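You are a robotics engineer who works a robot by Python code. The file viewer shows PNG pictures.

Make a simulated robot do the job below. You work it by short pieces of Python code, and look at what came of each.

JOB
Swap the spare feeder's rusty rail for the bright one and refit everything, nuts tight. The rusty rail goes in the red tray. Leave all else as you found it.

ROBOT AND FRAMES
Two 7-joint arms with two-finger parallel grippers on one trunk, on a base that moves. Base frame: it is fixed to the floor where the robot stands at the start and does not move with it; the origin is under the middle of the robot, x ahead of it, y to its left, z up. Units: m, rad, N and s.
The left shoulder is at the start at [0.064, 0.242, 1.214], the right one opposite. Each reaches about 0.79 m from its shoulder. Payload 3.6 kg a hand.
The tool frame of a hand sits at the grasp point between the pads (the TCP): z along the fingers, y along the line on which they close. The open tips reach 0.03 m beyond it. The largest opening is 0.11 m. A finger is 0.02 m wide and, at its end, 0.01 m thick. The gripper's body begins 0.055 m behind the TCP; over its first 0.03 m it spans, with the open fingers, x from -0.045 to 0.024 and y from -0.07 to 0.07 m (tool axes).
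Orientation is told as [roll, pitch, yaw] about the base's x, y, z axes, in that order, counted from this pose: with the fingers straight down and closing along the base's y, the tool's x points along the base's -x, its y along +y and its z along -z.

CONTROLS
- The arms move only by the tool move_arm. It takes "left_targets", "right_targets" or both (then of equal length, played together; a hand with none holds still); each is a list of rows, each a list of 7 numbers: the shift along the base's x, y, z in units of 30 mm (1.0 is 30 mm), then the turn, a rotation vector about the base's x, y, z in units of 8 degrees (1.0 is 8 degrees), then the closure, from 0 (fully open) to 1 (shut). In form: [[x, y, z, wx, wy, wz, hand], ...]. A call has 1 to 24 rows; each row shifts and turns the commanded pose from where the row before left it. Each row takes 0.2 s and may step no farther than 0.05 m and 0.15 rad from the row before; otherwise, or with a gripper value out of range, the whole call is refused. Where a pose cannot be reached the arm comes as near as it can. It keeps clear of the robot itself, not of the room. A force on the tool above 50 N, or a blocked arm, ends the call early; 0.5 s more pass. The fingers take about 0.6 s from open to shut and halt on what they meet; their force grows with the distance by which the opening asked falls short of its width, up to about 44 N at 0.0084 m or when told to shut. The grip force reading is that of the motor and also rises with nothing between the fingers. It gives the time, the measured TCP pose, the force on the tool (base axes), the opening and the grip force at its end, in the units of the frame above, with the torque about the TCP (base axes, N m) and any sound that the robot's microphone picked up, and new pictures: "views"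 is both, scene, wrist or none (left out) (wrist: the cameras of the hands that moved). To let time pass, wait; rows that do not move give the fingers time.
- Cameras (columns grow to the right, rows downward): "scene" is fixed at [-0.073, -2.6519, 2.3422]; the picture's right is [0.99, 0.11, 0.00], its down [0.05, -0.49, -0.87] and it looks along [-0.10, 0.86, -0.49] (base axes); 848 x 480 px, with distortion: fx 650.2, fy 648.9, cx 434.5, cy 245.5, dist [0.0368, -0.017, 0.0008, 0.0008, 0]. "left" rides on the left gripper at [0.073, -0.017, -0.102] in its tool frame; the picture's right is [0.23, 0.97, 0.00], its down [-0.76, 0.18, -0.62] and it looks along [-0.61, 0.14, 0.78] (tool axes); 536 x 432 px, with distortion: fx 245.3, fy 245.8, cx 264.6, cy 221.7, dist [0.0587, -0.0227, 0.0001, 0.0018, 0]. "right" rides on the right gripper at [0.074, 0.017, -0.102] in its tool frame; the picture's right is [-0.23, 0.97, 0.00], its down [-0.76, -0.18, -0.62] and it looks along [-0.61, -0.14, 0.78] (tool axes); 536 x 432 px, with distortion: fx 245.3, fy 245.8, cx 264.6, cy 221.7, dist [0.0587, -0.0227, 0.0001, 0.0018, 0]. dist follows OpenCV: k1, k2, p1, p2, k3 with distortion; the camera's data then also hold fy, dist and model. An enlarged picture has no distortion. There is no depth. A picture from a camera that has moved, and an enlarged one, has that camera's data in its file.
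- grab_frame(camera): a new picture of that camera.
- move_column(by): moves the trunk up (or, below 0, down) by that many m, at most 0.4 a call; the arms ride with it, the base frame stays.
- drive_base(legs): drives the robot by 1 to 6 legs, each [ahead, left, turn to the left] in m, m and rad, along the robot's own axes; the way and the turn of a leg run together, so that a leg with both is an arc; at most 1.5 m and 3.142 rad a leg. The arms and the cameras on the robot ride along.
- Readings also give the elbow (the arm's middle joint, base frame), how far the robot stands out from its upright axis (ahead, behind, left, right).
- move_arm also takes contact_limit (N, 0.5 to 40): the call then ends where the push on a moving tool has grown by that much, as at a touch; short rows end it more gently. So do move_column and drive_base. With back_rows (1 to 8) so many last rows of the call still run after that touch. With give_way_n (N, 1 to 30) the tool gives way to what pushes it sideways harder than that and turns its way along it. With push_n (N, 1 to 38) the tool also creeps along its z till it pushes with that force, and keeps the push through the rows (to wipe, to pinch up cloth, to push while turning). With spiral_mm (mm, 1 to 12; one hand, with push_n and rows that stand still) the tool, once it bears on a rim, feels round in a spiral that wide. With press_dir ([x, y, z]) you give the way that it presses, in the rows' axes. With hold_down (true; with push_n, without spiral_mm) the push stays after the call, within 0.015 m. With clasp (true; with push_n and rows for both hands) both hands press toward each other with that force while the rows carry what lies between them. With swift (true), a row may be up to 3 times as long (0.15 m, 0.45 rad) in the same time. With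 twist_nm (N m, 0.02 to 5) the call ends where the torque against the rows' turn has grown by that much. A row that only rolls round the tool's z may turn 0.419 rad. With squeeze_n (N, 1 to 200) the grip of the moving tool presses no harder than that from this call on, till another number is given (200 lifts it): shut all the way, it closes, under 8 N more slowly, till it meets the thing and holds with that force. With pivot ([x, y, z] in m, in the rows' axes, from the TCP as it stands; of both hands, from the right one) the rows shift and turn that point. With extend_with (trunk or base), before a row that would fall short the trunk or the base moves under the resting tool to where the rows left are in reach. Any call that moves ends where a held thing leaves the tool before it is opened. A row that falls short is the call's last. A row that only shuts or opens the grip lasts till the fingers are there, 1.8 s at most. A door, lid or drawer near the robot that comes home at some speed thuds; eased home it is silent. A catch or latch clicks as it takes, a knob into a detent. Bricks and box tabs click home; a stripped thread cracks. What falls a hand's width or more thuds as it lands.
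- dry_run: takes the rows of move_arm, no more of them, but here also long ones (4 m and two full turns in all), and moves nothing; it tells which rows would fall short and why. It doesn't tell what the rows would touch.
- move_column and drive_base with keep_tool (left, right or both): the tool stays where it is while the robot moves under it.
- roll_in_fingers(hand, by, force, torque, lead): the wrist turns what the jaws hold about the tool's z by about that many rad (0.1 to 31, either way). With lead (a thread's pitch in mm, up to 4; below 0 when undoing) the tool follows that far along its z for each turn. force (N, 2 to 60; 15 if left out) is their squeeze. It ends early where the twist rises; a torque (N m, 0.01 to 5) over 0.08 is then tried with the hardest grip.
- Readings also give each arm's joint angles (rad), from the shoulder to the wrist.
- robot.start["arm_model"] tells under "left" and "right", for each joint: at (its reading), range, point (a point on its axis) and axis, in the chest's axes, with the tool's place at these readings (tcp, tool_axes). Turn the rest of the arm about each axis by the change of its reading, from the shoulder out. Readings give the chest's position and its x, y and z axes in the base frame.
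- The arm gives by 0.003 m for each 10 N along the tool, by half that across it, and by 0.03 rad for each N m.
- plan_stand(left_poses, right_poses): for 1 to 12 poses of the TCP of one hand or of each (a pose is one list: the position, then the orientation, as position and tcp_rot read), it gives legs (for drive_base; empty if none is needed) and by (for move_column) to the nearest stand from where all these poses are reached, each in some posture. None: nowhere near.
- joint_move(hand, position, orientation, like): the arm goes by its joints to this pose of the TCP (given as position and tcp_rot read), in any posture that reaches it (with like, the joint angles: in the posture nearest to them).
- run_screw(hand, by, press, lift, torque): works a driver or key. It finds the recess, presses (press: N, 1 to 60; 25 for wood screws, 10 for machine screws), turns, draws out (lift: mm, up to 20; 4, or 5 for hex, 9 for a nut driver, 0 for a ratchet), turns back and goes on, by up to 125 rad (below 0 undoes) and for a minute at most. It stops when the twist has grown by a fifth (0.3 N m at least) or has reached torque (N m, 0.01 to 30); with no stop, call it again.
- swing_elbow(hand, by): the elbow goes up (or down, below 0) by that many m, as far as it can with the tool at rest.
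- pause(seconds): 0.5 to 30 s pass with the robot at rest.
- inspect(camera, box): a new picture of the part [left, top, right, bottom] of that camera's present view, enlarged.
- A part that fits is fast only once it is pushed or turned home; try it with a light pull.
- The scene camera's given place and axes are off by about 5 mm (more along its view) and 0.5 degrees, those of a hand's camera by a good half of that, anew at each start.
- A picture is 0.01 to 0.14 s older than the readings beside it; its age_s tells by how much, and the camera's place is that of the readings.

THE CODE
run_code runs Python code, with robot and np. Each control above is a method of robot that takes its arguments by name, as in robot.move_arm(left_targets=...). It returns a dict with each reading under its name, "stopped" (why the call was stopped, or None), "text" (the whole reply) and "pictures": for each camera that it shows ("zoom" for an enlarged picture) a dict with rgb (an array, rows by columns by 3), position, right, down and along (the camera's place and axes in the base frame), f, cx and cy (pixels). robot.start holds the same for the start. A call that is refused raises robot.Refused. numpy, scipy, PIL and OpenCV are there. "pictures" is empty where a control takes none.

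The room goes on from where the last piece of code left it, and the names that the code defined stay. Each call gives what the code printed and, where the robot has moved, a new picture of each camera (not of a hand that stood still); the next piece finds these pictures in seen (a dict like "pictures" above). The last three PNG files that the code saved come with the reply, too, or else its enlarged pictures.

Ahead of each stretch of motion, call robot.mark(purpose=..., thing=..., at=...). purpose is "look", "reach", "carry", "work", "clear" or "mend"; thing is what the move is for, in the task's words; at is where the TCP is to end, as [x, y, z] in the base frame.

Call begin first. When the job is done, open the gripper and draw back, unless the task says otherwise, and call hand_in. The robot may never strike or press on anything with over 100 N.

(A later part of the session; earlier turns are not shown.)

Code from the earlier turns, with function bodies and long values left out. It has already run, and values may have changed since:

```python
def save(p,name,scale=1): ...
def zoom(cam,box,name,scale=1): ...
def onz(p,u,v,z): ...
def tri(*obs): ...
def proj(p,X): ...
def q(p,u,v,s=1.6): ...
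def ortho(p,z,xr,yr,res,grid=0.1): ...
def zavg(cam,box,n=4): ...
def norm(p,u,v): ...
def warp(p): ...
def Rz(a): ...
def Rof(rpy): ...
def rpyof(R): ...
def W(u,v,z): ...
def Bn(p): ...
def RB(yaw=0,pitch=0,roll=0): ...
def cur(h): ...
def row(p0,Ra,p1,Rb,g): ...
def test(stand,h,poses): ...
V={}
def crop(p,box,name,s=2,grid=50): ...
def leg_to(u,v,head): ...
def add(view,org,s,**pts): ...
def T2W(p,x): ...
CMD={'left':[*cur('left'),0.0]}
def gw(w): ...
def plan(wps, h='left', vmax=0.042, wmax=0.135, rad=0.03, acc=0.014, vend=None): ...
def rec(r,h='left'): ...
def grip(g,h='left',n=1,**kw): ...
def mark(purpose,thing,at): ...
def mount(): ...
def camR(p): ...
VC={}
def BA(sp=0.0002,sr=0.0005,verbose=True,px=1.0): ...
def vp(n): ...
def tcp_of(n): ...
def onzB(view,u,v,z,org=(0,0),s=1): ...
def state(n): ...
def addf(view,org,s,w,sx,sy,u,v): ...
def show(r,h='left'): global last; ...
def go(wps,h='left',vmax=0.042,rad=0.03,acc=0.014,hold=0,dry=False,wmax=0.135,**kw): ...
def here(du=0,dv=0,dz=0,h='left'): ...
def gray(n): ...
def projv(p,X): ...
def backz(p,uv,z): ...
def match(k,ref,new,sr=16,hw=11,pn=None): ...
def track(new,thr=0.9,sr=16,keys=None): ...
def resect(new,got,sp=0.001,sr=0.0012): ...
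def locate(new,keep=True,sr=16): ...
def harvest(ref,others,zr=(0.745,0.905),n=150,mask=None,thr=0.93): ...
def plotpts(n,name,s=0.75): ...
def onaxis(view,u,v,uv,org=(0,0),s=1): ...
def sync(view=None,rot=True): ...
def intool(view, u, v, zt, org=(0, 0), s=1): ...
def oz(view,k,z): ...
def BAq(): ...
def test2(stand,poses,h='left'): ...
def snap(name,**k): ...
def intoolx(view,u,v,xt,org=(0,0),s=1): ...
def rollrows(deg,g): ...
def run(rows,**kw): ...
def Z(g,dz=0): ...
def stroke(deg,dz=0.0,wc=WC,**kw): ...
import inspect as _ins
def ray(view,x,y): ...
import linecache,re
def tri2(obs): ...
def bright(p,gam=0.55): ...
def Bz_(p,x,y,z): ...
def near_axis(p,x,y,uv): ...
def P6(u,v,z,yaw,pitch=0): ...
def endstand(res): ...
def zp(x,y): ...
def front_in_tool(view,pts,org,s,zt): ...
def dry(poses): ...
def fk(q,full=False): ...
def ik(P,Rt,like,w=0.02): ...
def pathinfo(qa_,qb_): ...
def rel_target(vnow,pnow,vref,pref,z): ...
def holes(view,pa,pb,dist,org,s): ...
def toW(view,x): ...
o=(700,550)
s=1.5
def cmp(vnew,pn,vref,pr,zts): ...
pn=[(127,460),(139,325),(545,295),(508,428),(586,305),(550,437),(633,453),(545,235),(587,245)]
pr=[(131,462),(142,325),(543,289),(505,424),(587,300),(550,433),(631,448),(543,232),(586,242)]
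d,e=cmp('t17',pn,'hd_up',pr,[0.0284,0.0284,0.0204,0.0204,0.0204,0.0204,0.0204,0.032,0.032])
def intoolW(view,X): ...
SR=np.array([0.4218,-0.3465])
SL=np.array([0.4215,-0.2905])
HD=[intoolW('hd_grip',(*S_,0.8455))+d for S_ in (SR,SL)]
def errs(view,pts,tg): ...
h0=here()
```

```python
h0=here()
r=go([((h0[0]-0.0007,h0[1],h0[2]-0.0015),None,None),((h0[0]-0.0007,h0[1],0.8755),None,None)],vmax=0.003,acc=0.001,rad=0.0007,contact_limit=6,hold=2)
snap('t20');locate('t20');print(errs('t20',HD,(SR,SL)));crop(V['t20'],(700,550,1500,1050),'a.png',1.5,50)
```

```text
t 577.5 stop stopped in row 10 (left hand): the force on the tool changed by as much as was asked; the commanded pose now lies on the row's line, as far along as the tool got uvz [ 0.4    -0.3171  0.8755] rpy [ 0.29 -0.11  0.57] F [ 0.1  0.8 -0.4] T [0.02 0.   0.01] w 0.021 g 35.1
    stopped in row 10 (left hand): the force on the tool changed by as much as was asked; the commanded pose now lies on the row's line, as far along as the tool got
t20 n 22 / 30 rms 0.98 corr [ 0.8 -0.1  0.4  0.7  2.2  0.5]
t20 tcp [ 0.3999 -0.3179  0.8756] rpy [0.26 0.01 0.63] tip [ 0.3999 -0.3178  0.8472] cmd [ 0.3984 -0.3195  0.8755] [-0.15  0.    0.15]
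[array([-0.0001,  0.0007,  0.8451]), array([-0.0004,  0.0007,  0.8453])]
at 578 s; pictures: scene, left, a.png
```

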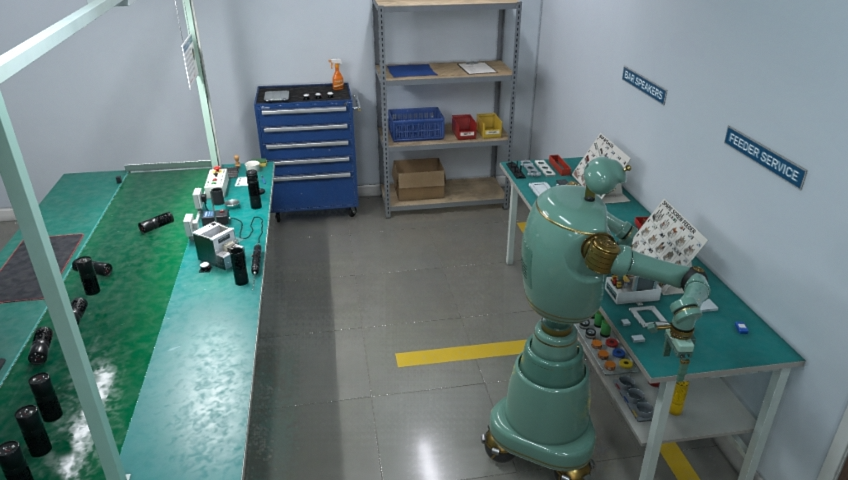

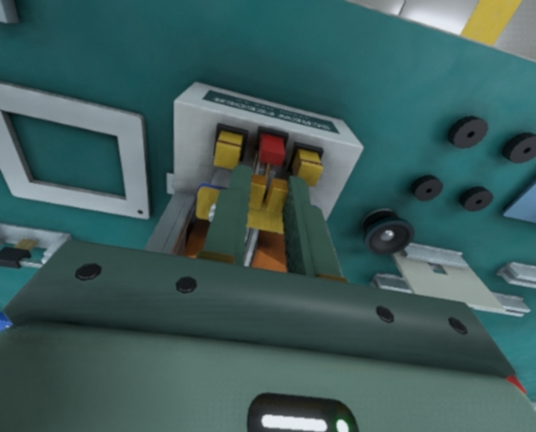

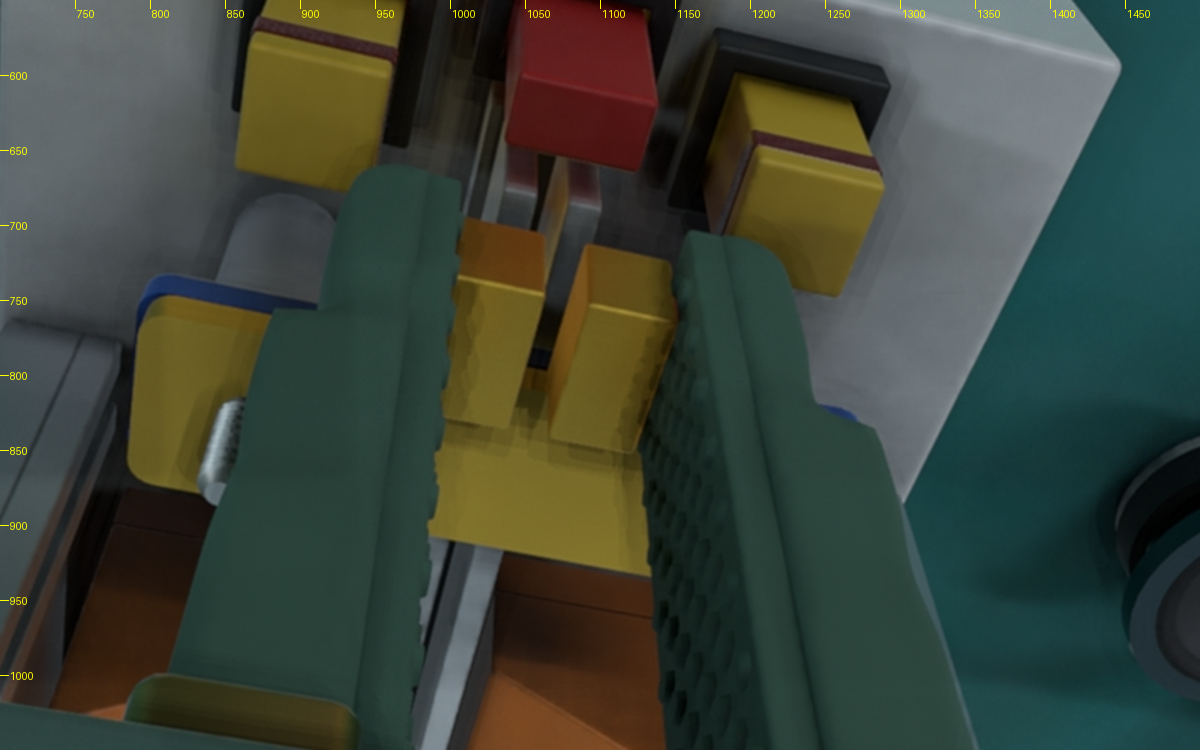

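```python
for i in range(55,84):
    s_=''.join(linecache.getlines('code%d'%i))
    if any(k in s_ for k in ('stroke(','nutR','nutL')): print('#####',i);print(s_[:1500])
for n in ('nutR_down','nutL_down','nutA_down','nutB_down'): state(n);print(V[n]['width'])
```

```text
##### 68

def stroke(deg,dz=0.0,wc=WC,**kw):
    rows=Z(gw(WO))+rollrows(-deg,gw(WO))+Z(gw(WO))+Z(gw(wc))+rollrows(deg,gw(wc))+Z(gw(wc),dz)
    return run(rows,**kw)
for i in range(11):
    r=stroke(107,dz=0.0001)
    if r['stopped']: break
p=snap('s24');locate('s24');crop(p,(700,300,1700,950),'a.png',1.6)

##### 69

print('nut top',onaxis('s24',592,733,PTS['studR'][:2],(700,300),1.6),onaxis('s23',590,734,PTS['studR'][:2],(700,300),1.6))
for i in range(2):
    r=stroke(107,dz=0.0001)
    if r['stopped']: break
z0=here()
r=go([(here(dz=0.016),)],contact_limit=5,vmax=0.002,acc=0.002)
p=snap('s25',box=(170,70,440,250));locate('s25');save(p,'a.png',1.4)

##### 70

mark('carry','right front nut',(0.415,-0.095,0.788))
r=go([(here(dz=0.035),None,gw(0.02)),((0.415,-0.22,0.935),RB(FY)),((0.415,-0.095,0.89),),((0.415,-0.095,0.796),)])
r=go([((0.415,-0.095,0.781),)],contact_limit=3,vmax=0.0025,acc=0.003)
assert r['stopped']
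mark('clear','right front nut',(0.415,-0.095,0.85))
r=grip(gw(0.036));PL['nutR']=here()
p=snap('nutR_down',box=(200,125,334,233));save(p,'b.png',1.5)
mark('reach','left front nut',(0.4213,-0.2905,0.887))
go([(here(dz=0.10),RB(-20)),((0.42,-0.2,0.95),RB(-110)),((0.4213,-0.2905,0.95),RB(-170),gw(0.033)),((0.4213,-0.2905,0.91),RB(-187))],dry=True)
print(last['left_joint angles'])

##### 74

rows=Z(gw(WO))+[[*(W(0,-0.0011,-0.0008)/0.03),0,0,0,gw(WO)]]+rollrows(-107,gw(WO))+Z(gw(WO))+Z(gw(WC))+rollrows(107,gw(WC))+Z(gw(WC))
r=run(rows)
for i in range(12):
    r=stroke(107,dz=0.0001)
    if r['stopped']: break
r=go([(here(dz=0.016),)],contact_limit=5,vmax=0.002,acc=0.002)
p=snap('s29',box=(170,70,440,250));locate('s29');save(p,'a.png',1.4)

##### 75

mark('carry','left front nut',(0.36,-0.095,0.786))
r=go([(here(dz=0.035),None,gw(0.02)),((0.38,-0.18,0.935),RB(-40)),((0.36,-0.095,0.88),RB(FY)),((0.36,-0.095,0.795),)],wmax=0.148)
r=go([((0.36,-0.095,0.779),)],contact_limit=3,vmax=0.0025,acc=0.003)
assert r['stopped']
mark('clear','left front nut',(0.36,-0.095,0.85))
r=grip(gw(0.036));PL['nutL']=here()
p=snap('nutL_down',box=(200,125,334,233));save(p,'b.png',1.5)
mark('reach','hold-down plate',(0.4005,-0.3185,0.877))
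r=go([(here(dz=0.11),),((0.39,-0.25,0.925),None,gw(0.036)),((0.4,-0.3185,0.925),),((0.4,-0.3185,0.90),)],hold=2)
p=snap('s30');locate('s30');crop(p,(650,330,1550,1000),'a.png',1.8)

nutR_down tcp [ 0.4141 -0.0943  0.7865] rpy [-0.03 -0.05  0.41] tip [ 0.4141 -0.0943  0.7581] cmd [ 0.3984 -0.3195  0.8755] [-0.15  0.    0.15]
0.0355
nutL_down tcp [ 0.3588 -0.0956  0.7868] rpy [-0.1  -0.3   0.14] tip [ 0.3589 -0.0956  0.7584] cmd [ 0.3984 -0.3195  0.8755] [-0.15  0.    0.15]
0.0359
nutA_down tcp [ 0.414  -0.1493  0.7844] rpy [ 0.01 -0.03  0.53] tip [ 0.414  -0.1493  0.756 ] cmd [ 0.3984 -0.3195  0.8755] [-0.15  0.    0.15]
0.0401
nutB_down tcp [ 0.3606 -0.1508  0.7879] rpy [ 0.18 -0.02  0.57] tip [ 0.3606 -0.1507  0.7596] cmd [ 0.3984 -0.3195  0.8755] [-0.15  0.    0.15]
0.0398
at 578 s; pictures: none, as the robot has not moved
```

```python
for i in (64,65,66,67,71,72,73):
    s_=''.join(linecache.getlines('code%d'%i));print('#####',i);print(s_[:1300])
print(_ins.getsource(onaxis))
save(V['s25'],'a.png',1.2);save(V['nutR_down'],'b.png',1.5);crop(V['s23'],(700,300,1700,950),'c.png',1.2)
```

```text
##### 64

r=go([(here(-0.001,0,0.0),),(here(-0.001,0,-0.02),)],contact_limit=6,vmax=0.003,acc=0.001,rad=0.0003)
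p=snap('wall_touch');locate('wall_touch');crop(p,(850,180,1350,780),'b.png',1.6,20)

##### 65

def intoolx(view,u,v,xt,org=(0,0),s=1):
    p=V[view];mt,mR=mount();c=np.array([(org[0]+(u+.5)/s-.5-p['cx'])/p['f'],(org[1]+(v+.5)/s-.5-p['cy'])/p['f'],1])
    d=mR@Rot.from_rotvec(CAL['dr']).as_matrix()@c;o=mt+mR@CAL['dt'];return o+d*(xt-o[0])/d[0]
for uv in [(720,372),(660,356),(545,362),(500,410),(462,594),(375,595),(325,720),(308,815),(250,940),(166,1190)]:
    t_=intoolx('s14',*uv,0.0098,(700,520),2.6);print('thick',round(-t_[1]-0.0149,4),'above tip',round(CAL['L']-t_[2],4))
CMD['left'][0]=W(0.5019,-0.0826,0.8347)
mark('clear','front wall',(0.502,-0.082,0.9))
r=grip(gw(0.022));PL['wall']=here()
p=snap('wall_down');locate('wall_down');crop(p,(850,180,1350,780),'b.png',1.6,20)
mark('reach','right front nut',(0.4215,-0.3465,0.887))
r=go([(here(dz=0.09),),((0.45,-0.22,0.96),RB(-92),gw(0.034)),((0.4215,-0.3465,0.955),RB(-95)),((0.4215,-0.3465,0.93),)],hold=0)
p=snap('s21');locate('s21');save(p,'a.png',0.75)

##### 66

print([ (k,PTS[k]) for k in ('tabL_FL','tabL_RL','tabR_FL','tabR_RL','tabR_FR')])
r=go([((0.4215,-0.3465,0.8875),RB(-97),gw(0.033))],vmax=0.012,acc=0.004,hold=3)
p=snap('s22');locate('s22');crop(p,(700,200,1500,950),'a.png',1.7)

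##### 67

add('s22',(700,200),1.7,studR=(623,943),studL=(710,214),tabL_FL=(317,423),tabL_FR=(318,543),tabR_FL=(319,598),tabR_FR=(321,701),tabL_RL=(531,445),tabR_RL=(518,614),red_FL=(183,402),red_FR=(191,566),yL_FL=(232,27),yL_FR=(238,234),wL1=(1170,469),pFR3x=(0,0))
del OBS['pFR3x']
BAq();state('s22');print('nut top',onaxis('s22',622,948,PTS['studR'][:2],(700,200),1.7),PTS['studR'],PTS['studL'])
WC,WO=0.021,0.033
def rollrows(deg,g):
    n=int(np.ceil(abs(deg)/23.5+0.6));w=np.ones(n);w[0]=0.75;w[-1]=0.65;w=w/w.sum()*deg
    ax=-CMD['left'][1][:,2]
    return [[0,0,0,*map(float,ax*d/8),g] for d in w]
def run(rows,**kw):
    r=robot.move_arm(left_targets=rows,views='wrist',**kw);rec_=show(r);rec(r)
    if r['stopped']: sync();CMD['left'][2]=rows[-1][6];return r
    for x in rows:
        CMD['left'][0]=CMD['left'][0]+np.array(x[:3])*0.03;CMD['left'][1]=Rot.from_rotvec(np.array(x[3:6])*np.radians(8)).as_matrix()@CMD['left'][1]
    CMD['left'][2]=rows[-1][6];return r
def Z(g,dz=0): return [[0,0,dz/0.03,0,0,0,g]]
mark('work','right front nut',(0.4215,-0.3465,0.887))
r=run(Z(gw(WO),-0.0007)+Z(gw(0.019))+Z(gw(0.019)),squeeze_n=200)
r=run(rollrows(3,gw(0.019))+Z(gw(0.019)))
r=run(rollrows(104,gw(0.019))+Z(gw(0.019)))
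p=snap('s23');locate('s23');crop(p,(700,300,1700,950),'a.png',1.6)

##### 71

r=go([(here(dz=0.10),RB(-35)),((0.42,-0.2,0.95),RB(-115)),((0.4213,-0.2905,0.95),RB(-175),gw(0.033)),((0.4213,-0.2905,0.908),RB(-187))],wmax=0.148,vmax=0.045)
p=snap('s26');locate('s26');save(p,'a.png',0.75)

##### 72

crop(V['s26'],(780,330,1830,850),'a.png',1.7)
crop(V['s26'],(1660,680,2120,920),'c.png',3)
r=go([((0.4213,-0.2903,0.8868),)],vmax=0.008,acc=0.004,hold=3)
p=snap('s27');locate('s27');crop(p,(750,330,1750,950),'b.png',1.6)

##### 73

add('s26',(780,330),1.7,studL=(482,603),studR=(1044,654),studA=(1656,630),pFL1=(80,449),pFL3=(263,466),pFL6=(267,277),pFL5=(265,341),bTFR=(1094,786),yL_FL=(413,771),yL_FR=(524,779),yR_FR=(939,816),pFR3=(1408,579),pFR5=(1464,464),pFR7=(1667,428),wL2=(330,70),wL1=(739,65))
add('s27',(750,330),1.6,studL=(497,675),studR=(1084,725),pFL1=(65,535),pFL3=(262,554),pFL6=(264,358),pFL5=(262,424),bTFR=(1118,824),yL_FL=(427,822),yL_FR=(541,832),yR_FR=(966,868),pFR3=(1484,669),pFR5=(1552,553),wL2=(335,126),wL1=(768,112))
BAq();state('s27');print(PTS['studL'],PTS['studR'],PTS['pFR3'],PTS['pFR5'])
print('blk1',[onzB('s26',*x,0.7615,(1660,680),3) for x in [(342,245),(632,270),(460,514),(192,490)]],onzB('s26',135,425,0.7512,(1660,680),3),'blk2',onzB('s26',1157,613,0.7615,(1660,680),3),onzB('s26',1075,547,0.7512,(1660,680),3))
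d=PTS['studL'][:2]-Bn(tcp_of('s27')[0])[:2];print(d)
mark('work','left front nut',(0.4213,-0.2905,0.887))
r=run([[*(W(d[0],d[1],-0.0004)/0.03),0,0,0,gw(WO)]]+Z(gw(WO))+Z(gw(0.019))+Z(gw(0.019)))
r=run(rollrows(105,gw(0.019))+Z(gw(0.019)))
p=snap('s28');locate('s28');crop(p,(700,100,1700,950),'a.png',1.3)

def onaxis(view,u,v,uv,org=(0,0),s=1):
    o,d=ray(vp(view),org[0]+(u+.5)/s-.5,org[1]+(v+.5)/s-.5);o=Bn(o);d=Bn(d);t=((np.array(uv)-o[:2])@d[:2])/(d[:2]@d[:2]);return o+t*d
at 578 s; pictures: a.png, b.png, c.png
```

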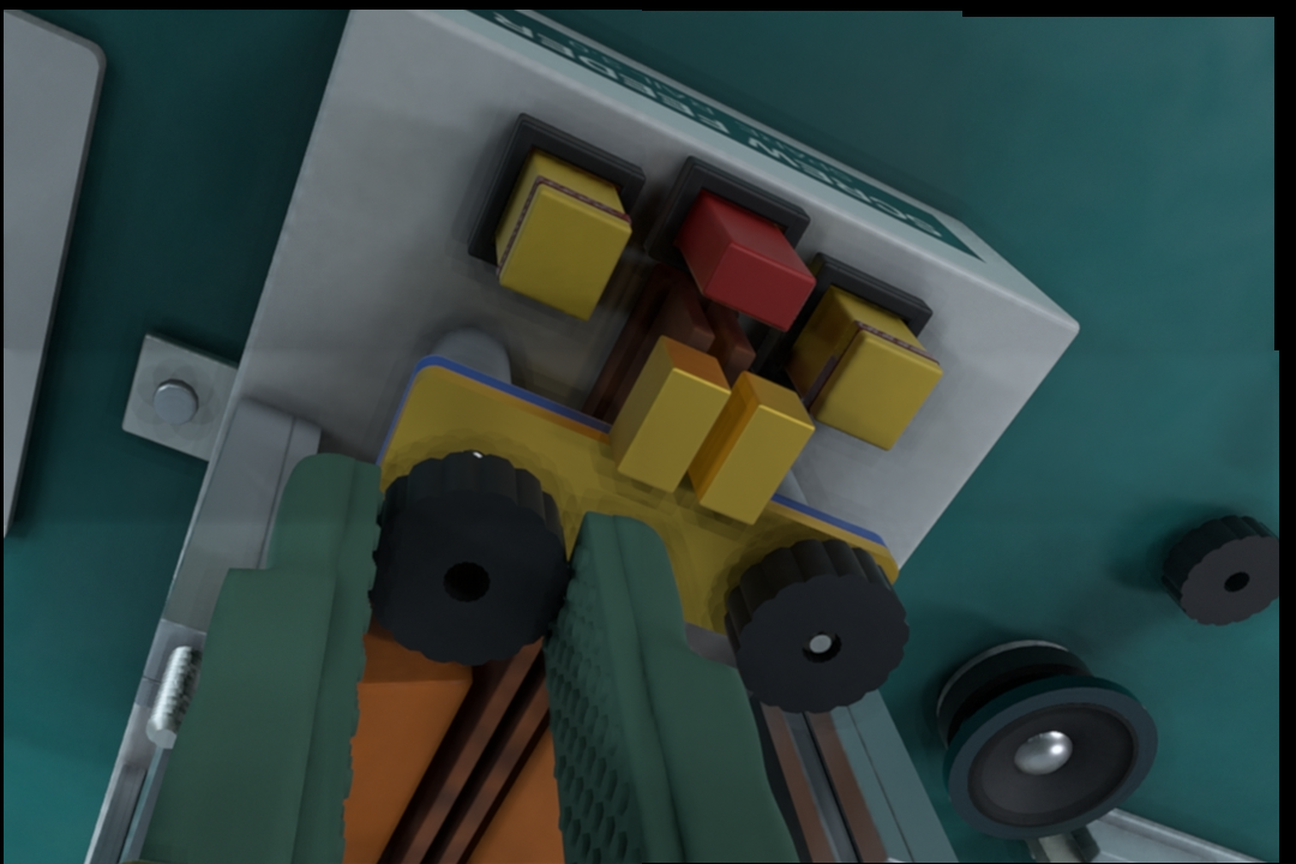

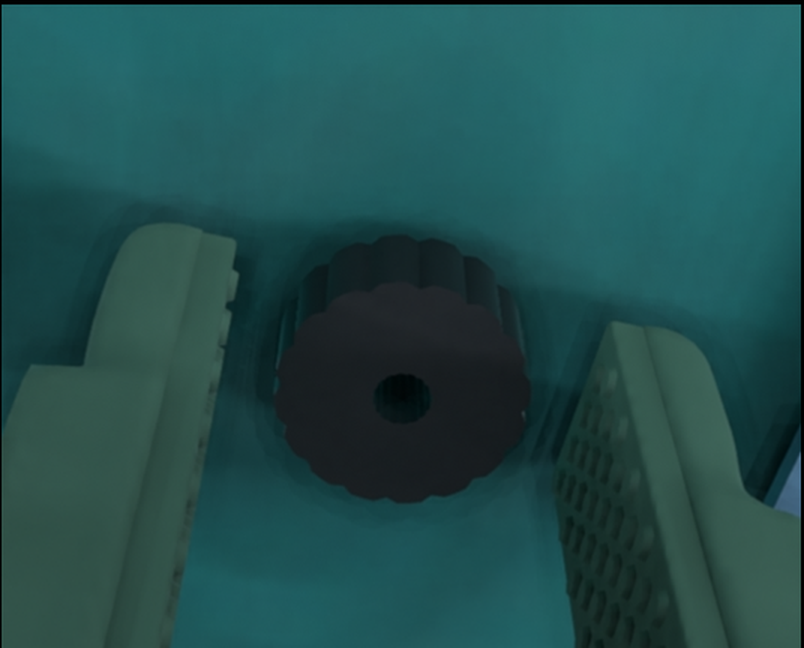

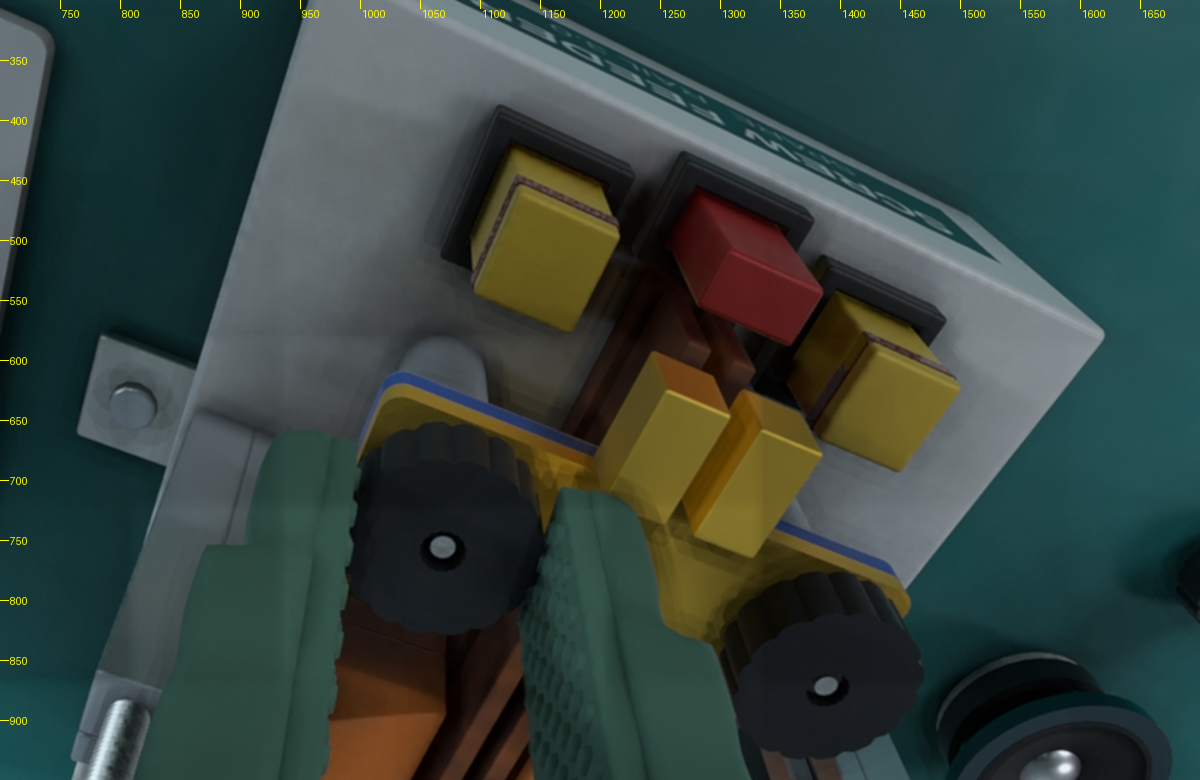

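```python
CMD['left']=[W(0.3995,-0.3184,0.8752),RB(0.3,0,0),1.0]
mark('clear','yellow hold-down',(0.40,-0.318,0.91))
grip(gw(0.034),n=2)
mark('reach','right front nut',(0.4141,-0.0943,0.7865))
r=go([((0.40,-0.3184,0.92),None,None),((0.41,-0.2,0.925),RB(5),gw(0.036)),((0.4141,-0.0943,0.885),RB(9),None),((0.4141,-0.0943,0.812),None,None)],vmax=0.038,rad=0.035,hold=3)
snap('t21');locate('t21');crop(V['t21'],(800,450,1350,950),'a.png',2,50)
```

```text
t 578.3 stop None uvz [ 0.399  -0.3171  0.8742] rpy [ 0.29 -0.17  0.06] F [-0.5  0.5  0.1] T [-0.05  0.    0.01] w 0.0341 g 0.1
t 581.2 stop None uvz [ 0.415  -0.0933  0.814 ] rpy [ 0.29 -0.23  8.94] F [0.7 0.4 0.6] T [0.03 0.02 0.05] w 0.0361 g 0.0
t21 n 4 / 4 rms 1.28 corr [-0.6 -0.3  0.2  3.9  0.8 -1. ]
t21 tcp [ 0.4153 -0.0936  0.8145] rpy [ 0.45 -0.21  8.81] tip [ 0.4154 -0.0934  0.7861] cmd [ 0.4141 -0.0943  0.812 ] [0. 0. 9.]
at 581 s; pictures: scene, left, a.png
```

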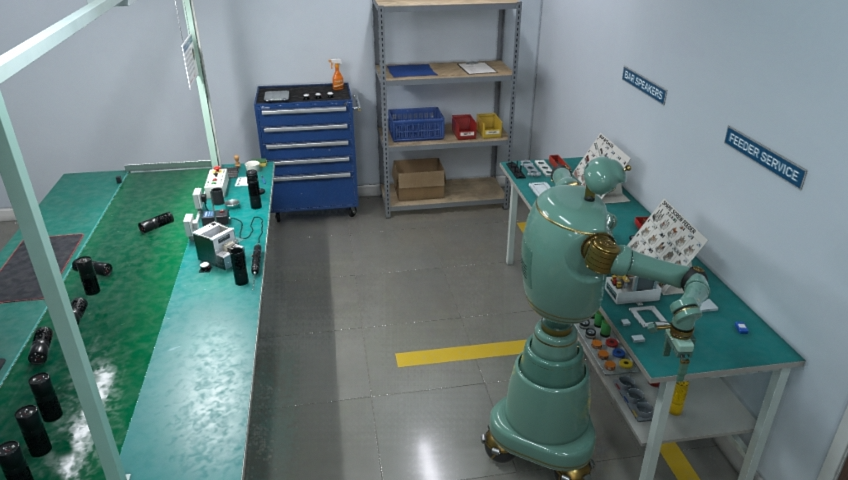

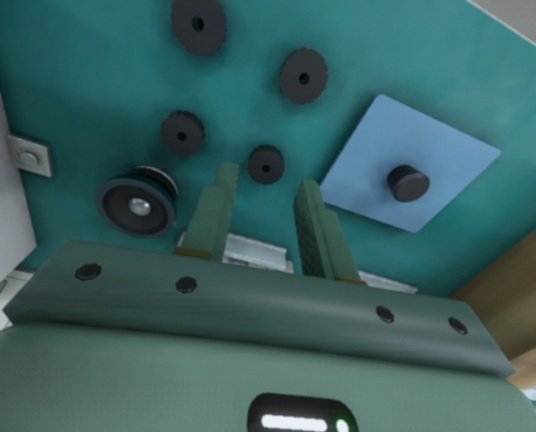

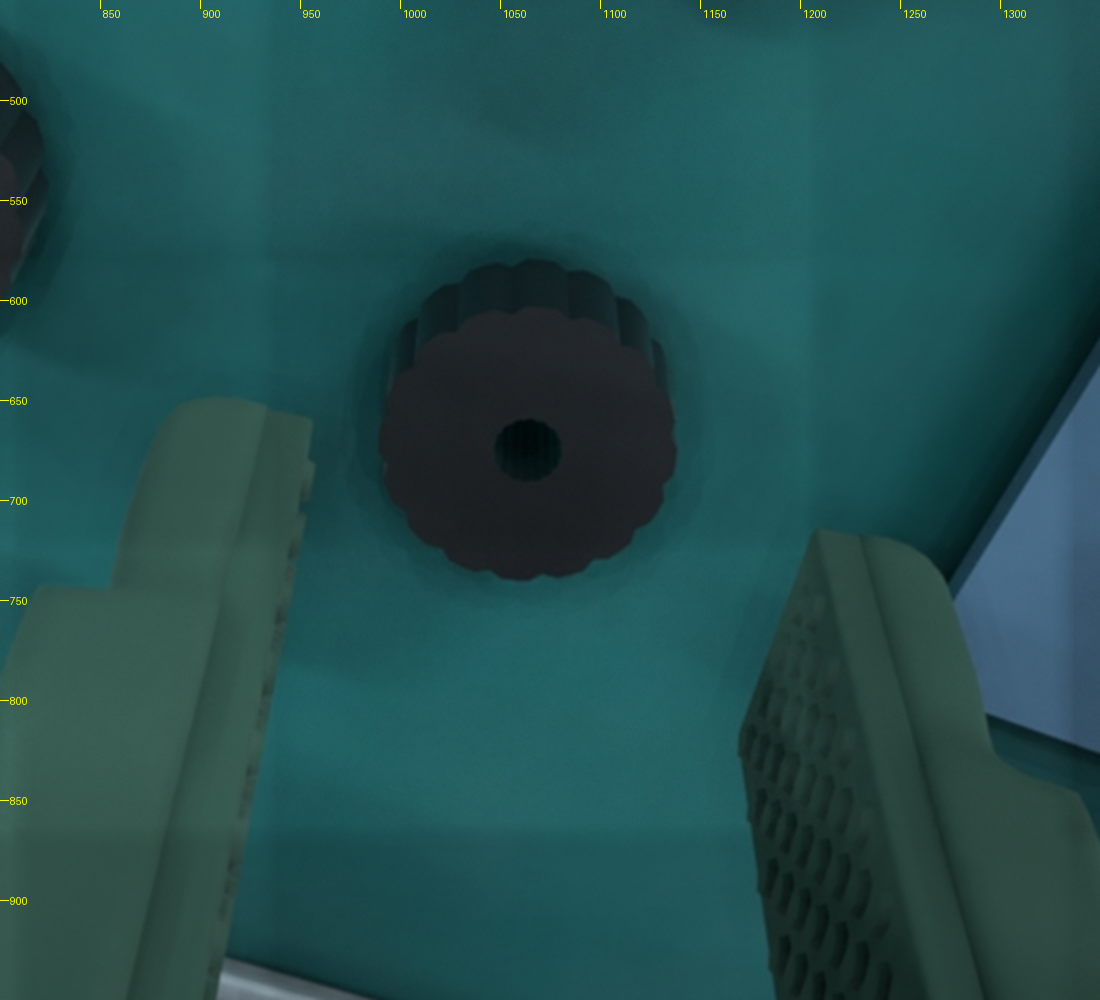

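```python
VC.pop('t21',None);state('t21')
n_=onzB('t21',528,450,0.765,(800,450),2);print(n_, onzB('nutR_down',402,398,0.765,(0,0),1.5))
mark('reach','right front nut',(n_[0],n_[1],0.7862))
t_=Bn(tcp_of('t21')[0]);off=t_-here();print('offset',off)
tg=n_[:2]-0.5*off[:2]
r=go([((tg[0],tg[1],0.80),RB(9,0.1,-0.15),None),((tg[0],tg[1],0.7858),None,None)],vmax=0.008,acc=0.004,rad=0.005,hold=3)
snap('t22',box=(200,125,334,233));state('t22');save(V['t22'],'a.png',1.5)
```

```text
t21 tcp [ 0.4159 -0.0938  0.8141] rpy [ 0.23 -0.16  8.87] tip [ 0.4159 -0.0937  0.7857] cmd [ 0.4141 -0.0943  0.812 ] [0. 0. 9.]
[ 0.4154 -0.0948  0.765 ] [ 0.4139 -0.0946  0.765 ]
offset [0.0018 0.0005 0.0021]
t 582.9 stop None uvz [ 0.4136 -0.0939  0.7847] rpy [-0.17 -0.06  8.99] F [ 0.8  0.1 -0.2] T [-0.01 -0.01 -0.04] w 0.0361 g 0.0
t22 tcp [ 0.4133 -0.0954  0.7857] rpy [-0.29 -0.08  8.98] tip [ 0.4134 -0.0955  0.7573] cmd [ 0.4145 -0.095   0.7858] [-0.15  0.1   9.  ]
at 583 s; pictures: scene, left, a.png
```

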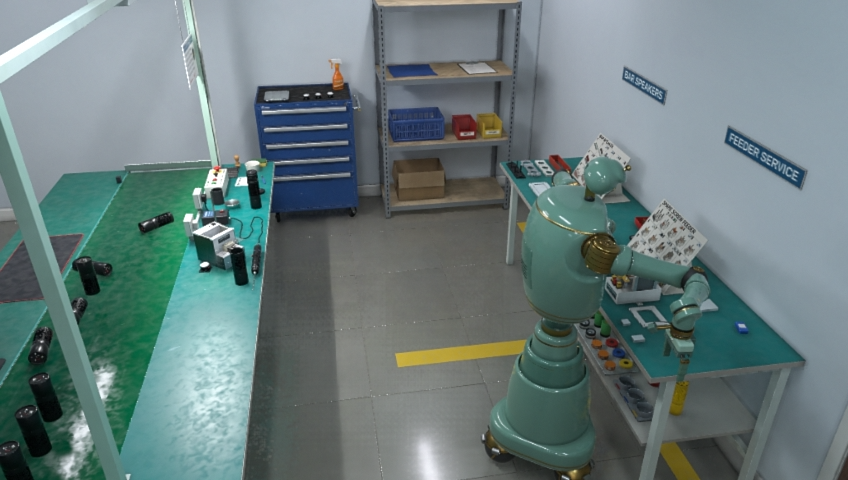

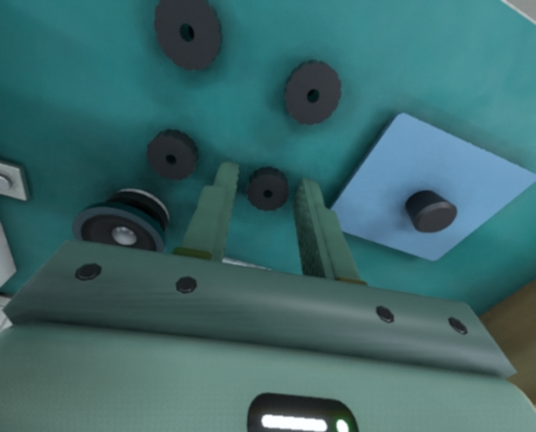

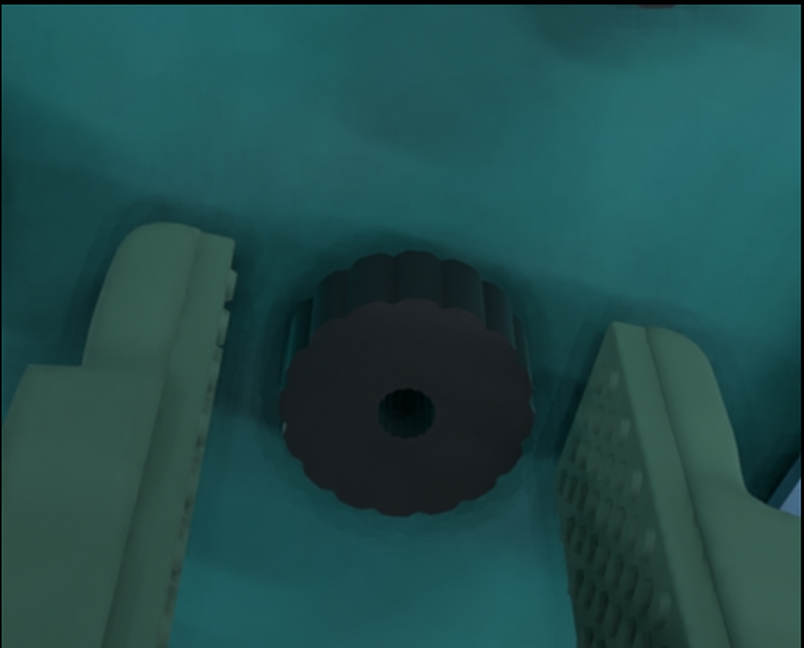

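```python
print(intool('t22',406,413,0.0207,(0,0),1.5))
grip(gw(0.019),n=2,squeeze_n=200)
snap('t23',box=(200,125,334,233));save(V['t23'],'b.png',1.5)
mark('carry','right front nut',(0.4218,-0.3465,0.887))
h0=here()
r=go([((h0[0],h0[1]-0.003,0.885),None,None),((0.405,-0.22,0.935),None,None),((0.4195,-0.3465,0.932),RB(9),None),((0.4208,-0.3465,0.915),None,None)],vmax=0.035,rad=0.035)
r=go([((0.4208,-0.3465,0.901),None,None)],vmax=0.006,acc=0.003,hold=3)
snap('t24');locate('t24');crop(V['t24'],(800,450,1350,950),'a.png',2,50)
```

```text
[-0.0008  0.0003  0.0207]
t 584.0 stop None uvz [ 0.4135 -0.0942  0.7865] rpy [-0.17  0.06  8.99] F [ 0.2  0.4 -0.5] T [ 0.    0.   -0.01] w 0.0233 g 22.0
t 587.1 stop None uvz [ 0.4234 -0.3476  0.9152] rpy [-0.17  0.06  8.99] F [1.3 0.8 0.2] T [-0.02 -0.02  0.01] w 0.0233 g 22.3
t 588.5 stop None uvz [ 0.4218 -0.3473  0.9012] rpy [-0.17  0.06  8.99] F [-0.5  0.4  0.1] T [-0.03  0.02 -0.01] w 0.0233 g 22.0
t24 n 26 / 32 rms 0.57 corr [ 1.  -0.4 -0.  -1.2  0.2  0.3]
t24 tcp [ 0.4226 -0.3475  0.9009] rpy [-0.24 -0.01  8.96] tip [ 0.4226 -0.3477  0.8725] cmd [ 0.4208 -0.3465  0.901 ] [0. 0. 9.]
at 589 s; pictures: scene, left, b.png, a.png
```

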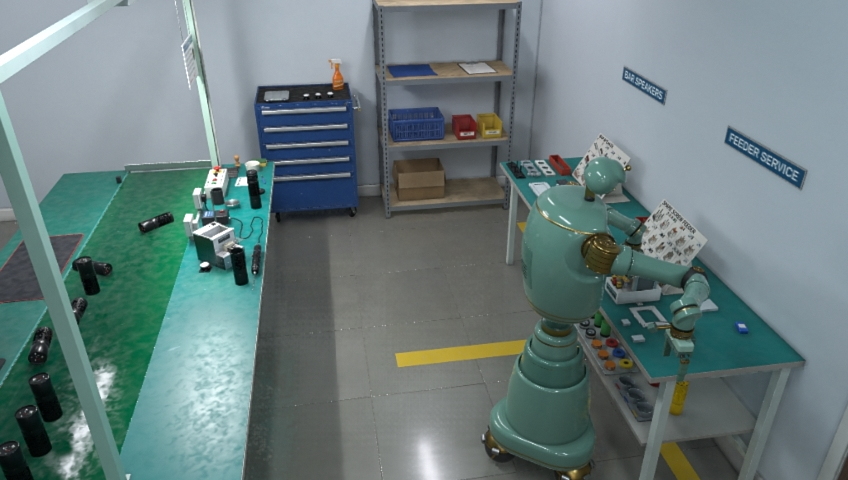

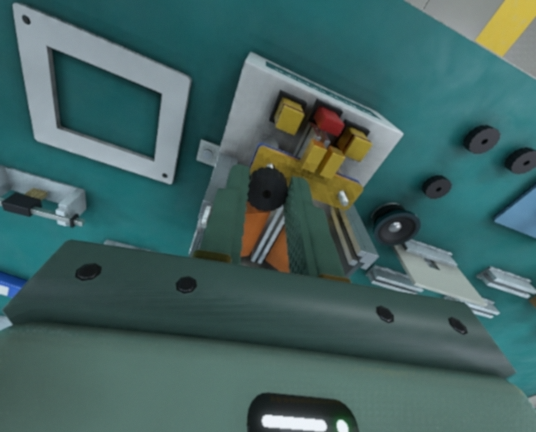

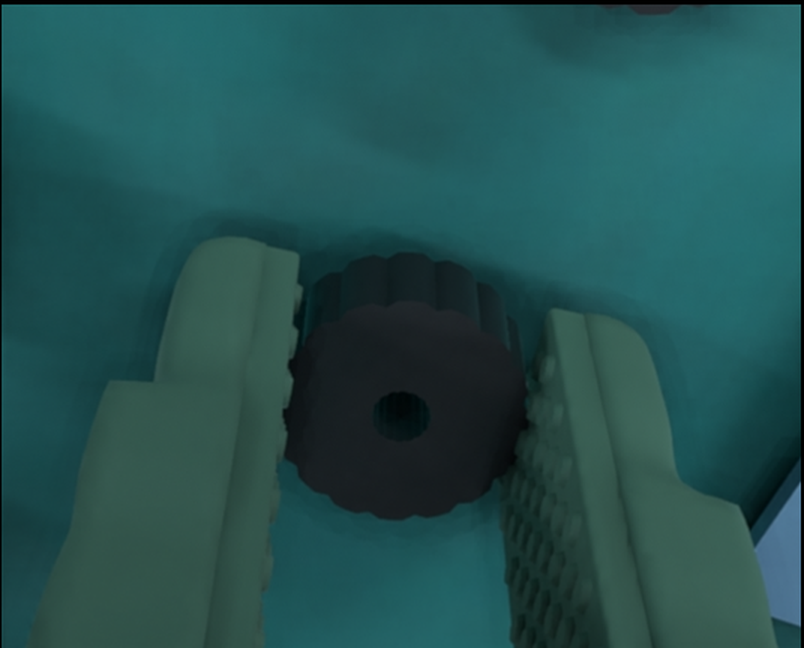

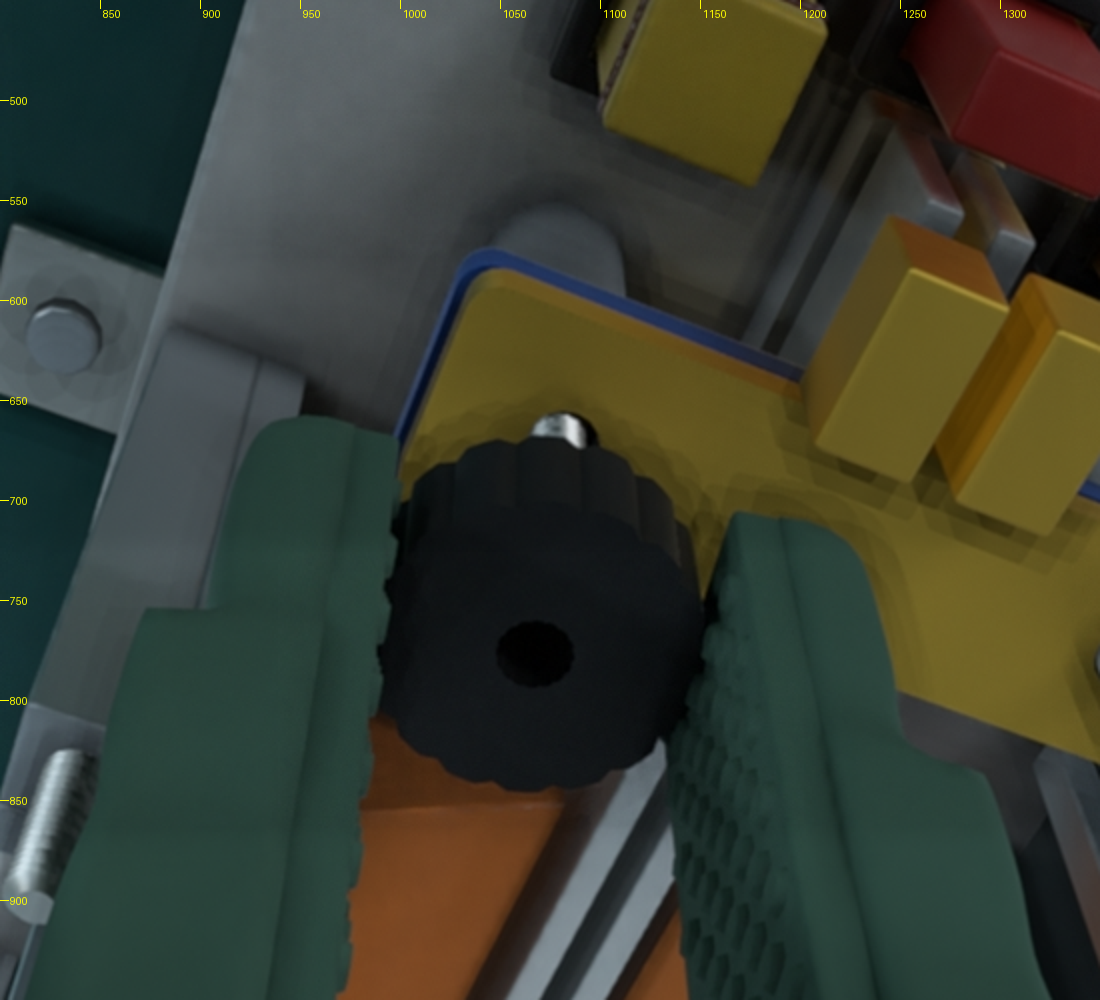

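```python
for zt in (0.0203,0.021,0.0217):
    a=intool('t24',535,654,zt,(800,450),2);e1=intool('t24',540,503,zt,(800,450),2);e2=intool('t24',535,792,zt,(800,450),2)
    print(zt,a,'dia',np.linalg.norm(e1-e2),'front bottom',intool('t24',545,437,zt+0.014,(800,450),2)-e1,errs('t24',[a+[0,0,0.014]],[SR]))
print(np.linalg.norm(intool('t22',410,299,0.0207,(0,0),1.5)-intool('t22',405,517,0.0207,(0,0),1.5)))
```

```text
0.0203 [-0.0009 -0.0001  0.0203] dia 0.024500047014028678 front bottom [-0.0017  0.0009  0.014 ] [array([ 0.0017, -0.0012,  0.8666])]
0.021 [-0.0013 -0.      0.021 ] dia 0.02464161580753988 front bottom [-0.0017  0.0009  0.014 ] [array([ 0.0021, -0.001 ,  0.8659])]
0.0217 [-0.0018  0.0001  0.0217] dia 0.024783184601051063 front bottom [-0.0017  0.0009  0.014 ] [array([ 0.0025, -0.0008,  0.8652])]
0.024662803097118262
at 589 s; pictures: none, as the robot has not moved
```

```python
NUT=intool('t24',535,654,0.021,(800,450),2)+[0,0,0.014]
h0=here()
r=go([((h0[0]-0.0021,h0[1]+0.001,h0[2]-0.002),RB(9,0,0.15),None),((h0[0]-0.0021,h0[1]+0.001,0.884),None,None)],vmax=0.002,acc=0.001,rad=0.0007,contact_limit=4,hold=2)
snap('t25');locate('t25');print(errs('t25',[NUT],[SR]));crop(V['t25'],(800,450,1350,950),'a.png',2,50)
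```

```text
t 590.2 stop stopped in row 6 (left hand): the force on the tool changed by as much as was asked; the commanded pose now lies on the row's line, as far along as the tool got uvz [ 0.4184 -0.3452  0.8961] rpy [ 0.34 -0.17  8.99] F [-0.5  0.2  1. ] T [-0.02 -0.02 -0.02] w 0.0233 g 22.7
    stopped in row 6 (left hand): the force on the tool changed by as much as was asked; the commanded pose now lies on the row's line, as far along as the tool got
t25 n 25 / 29 rms 0.53 corr [ 0.7  1.  -1.5 -0.9 -0.5  0.5]
t25 tcp [ 0.4194 -0.3464  0.8963] rpy [ 0.24 -0.18  8.98] tip [ 0.4194 -0.3462  0.8679] cmd [ 0.4187 -0.3455  0.8961] [0.15 0.   9.  ]
[array([-0.001 ,  0.0005,  0.8613])]
at 590 s; pictures: scene, left, a.png
```

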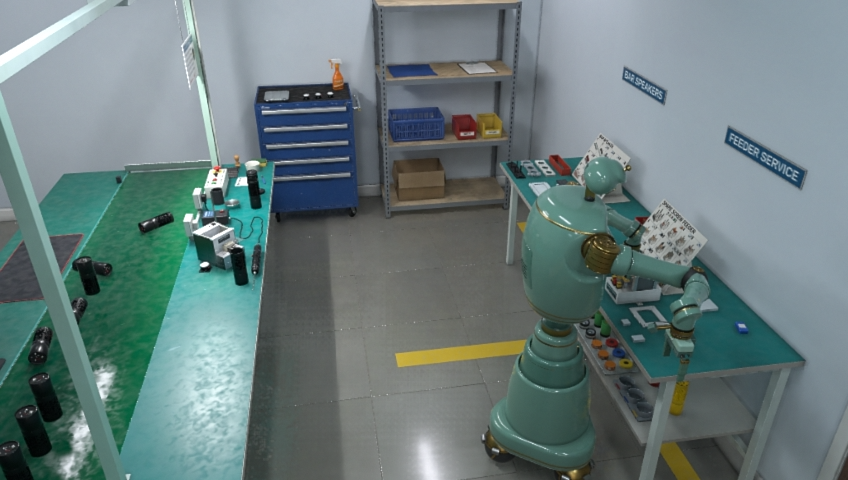

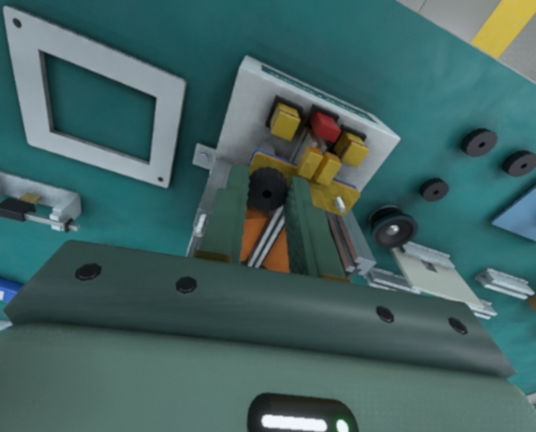

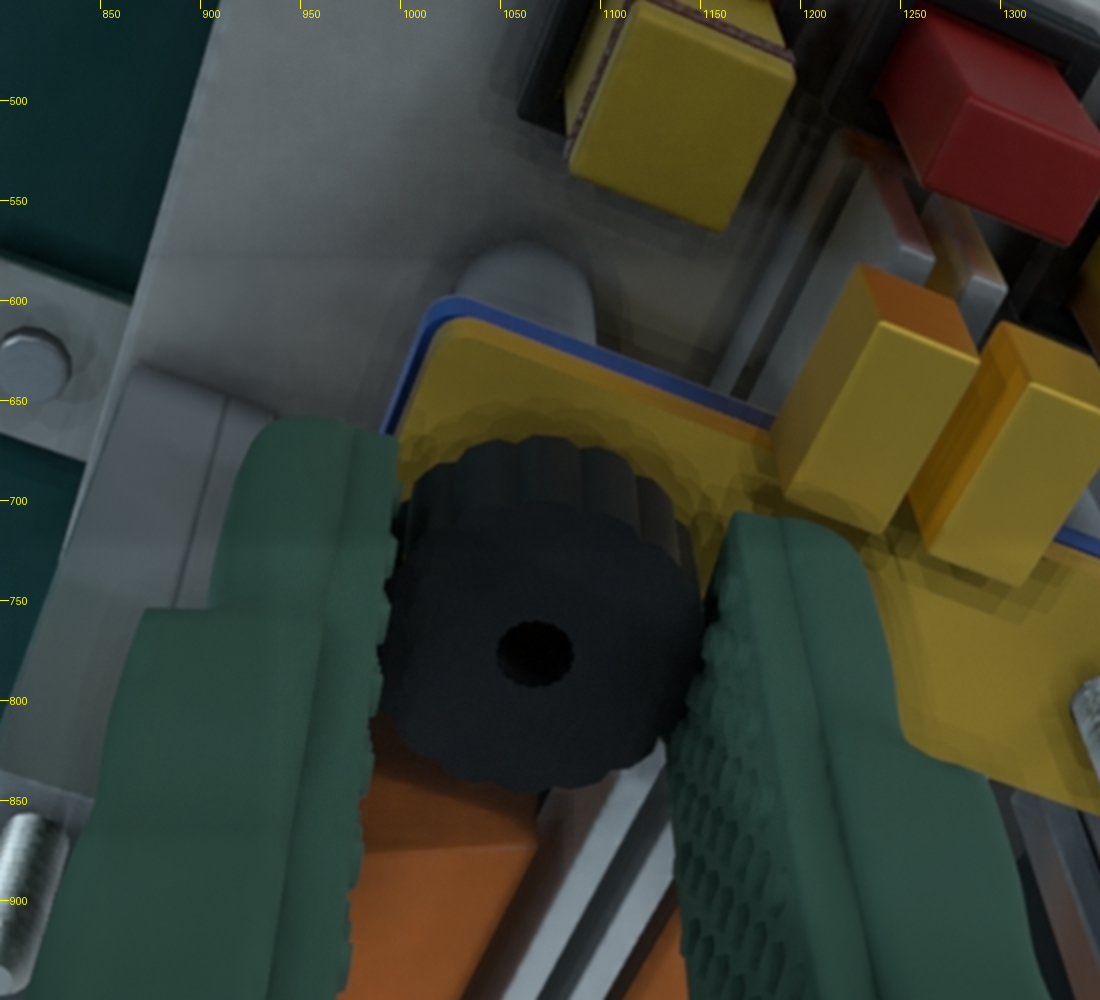

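```python
h0=here()
r=go([((h0[0]+0.0011,h0[1]-0.0005,h0[2]+0.0002),None,None),((h0[0]+0.0011,h0[1]-0.0005,0.884),None,None)],vmax=0.002,acc=0.0007,rad=0.0003,contact_limit=5,hold=2)
snap('t26');locate('t26');print(errs('t26',[NUT],[SR]));crop(V['t26'],(800,450,1350,950),'a.png',2,50)
```

```text
t 592.4 stop stopped in row 8 (left hand): the force on the tool changed by as much as was asked; the commanded pose now lies on the row's line, as far along as the tool got uvz [ 0.4198 -0.3453  0.8864] rpy [ 0.23 -0.17  8.88] F [ 2.2 -0.3 -1.9] T [-0.03 -0.06 -0.01] w 0.0233 g 22.4
    stopped in row 8 (left hand): the force on the tool changed by as much as was asked; the commanded pose now lies on the row's line, as far along as the tool got
t26 n 23 / 26 rms 0.59 corr [-0.  -0.2 -0.6 -0.9 -0.7  0.6]
t26 tcp [ 0.4205 -0.3467  0.8867] rpy [ 0.22 -0.2   8.94] tip [ 0.4206 -0.3466  0.8583] cmd [ 0.4198 -0.346   0.8864] [0.15 0.   9.  ]
[array([0.0001, 0.0001, 0.8517])]
at 592 s; pictures: scene, left, a.png
```

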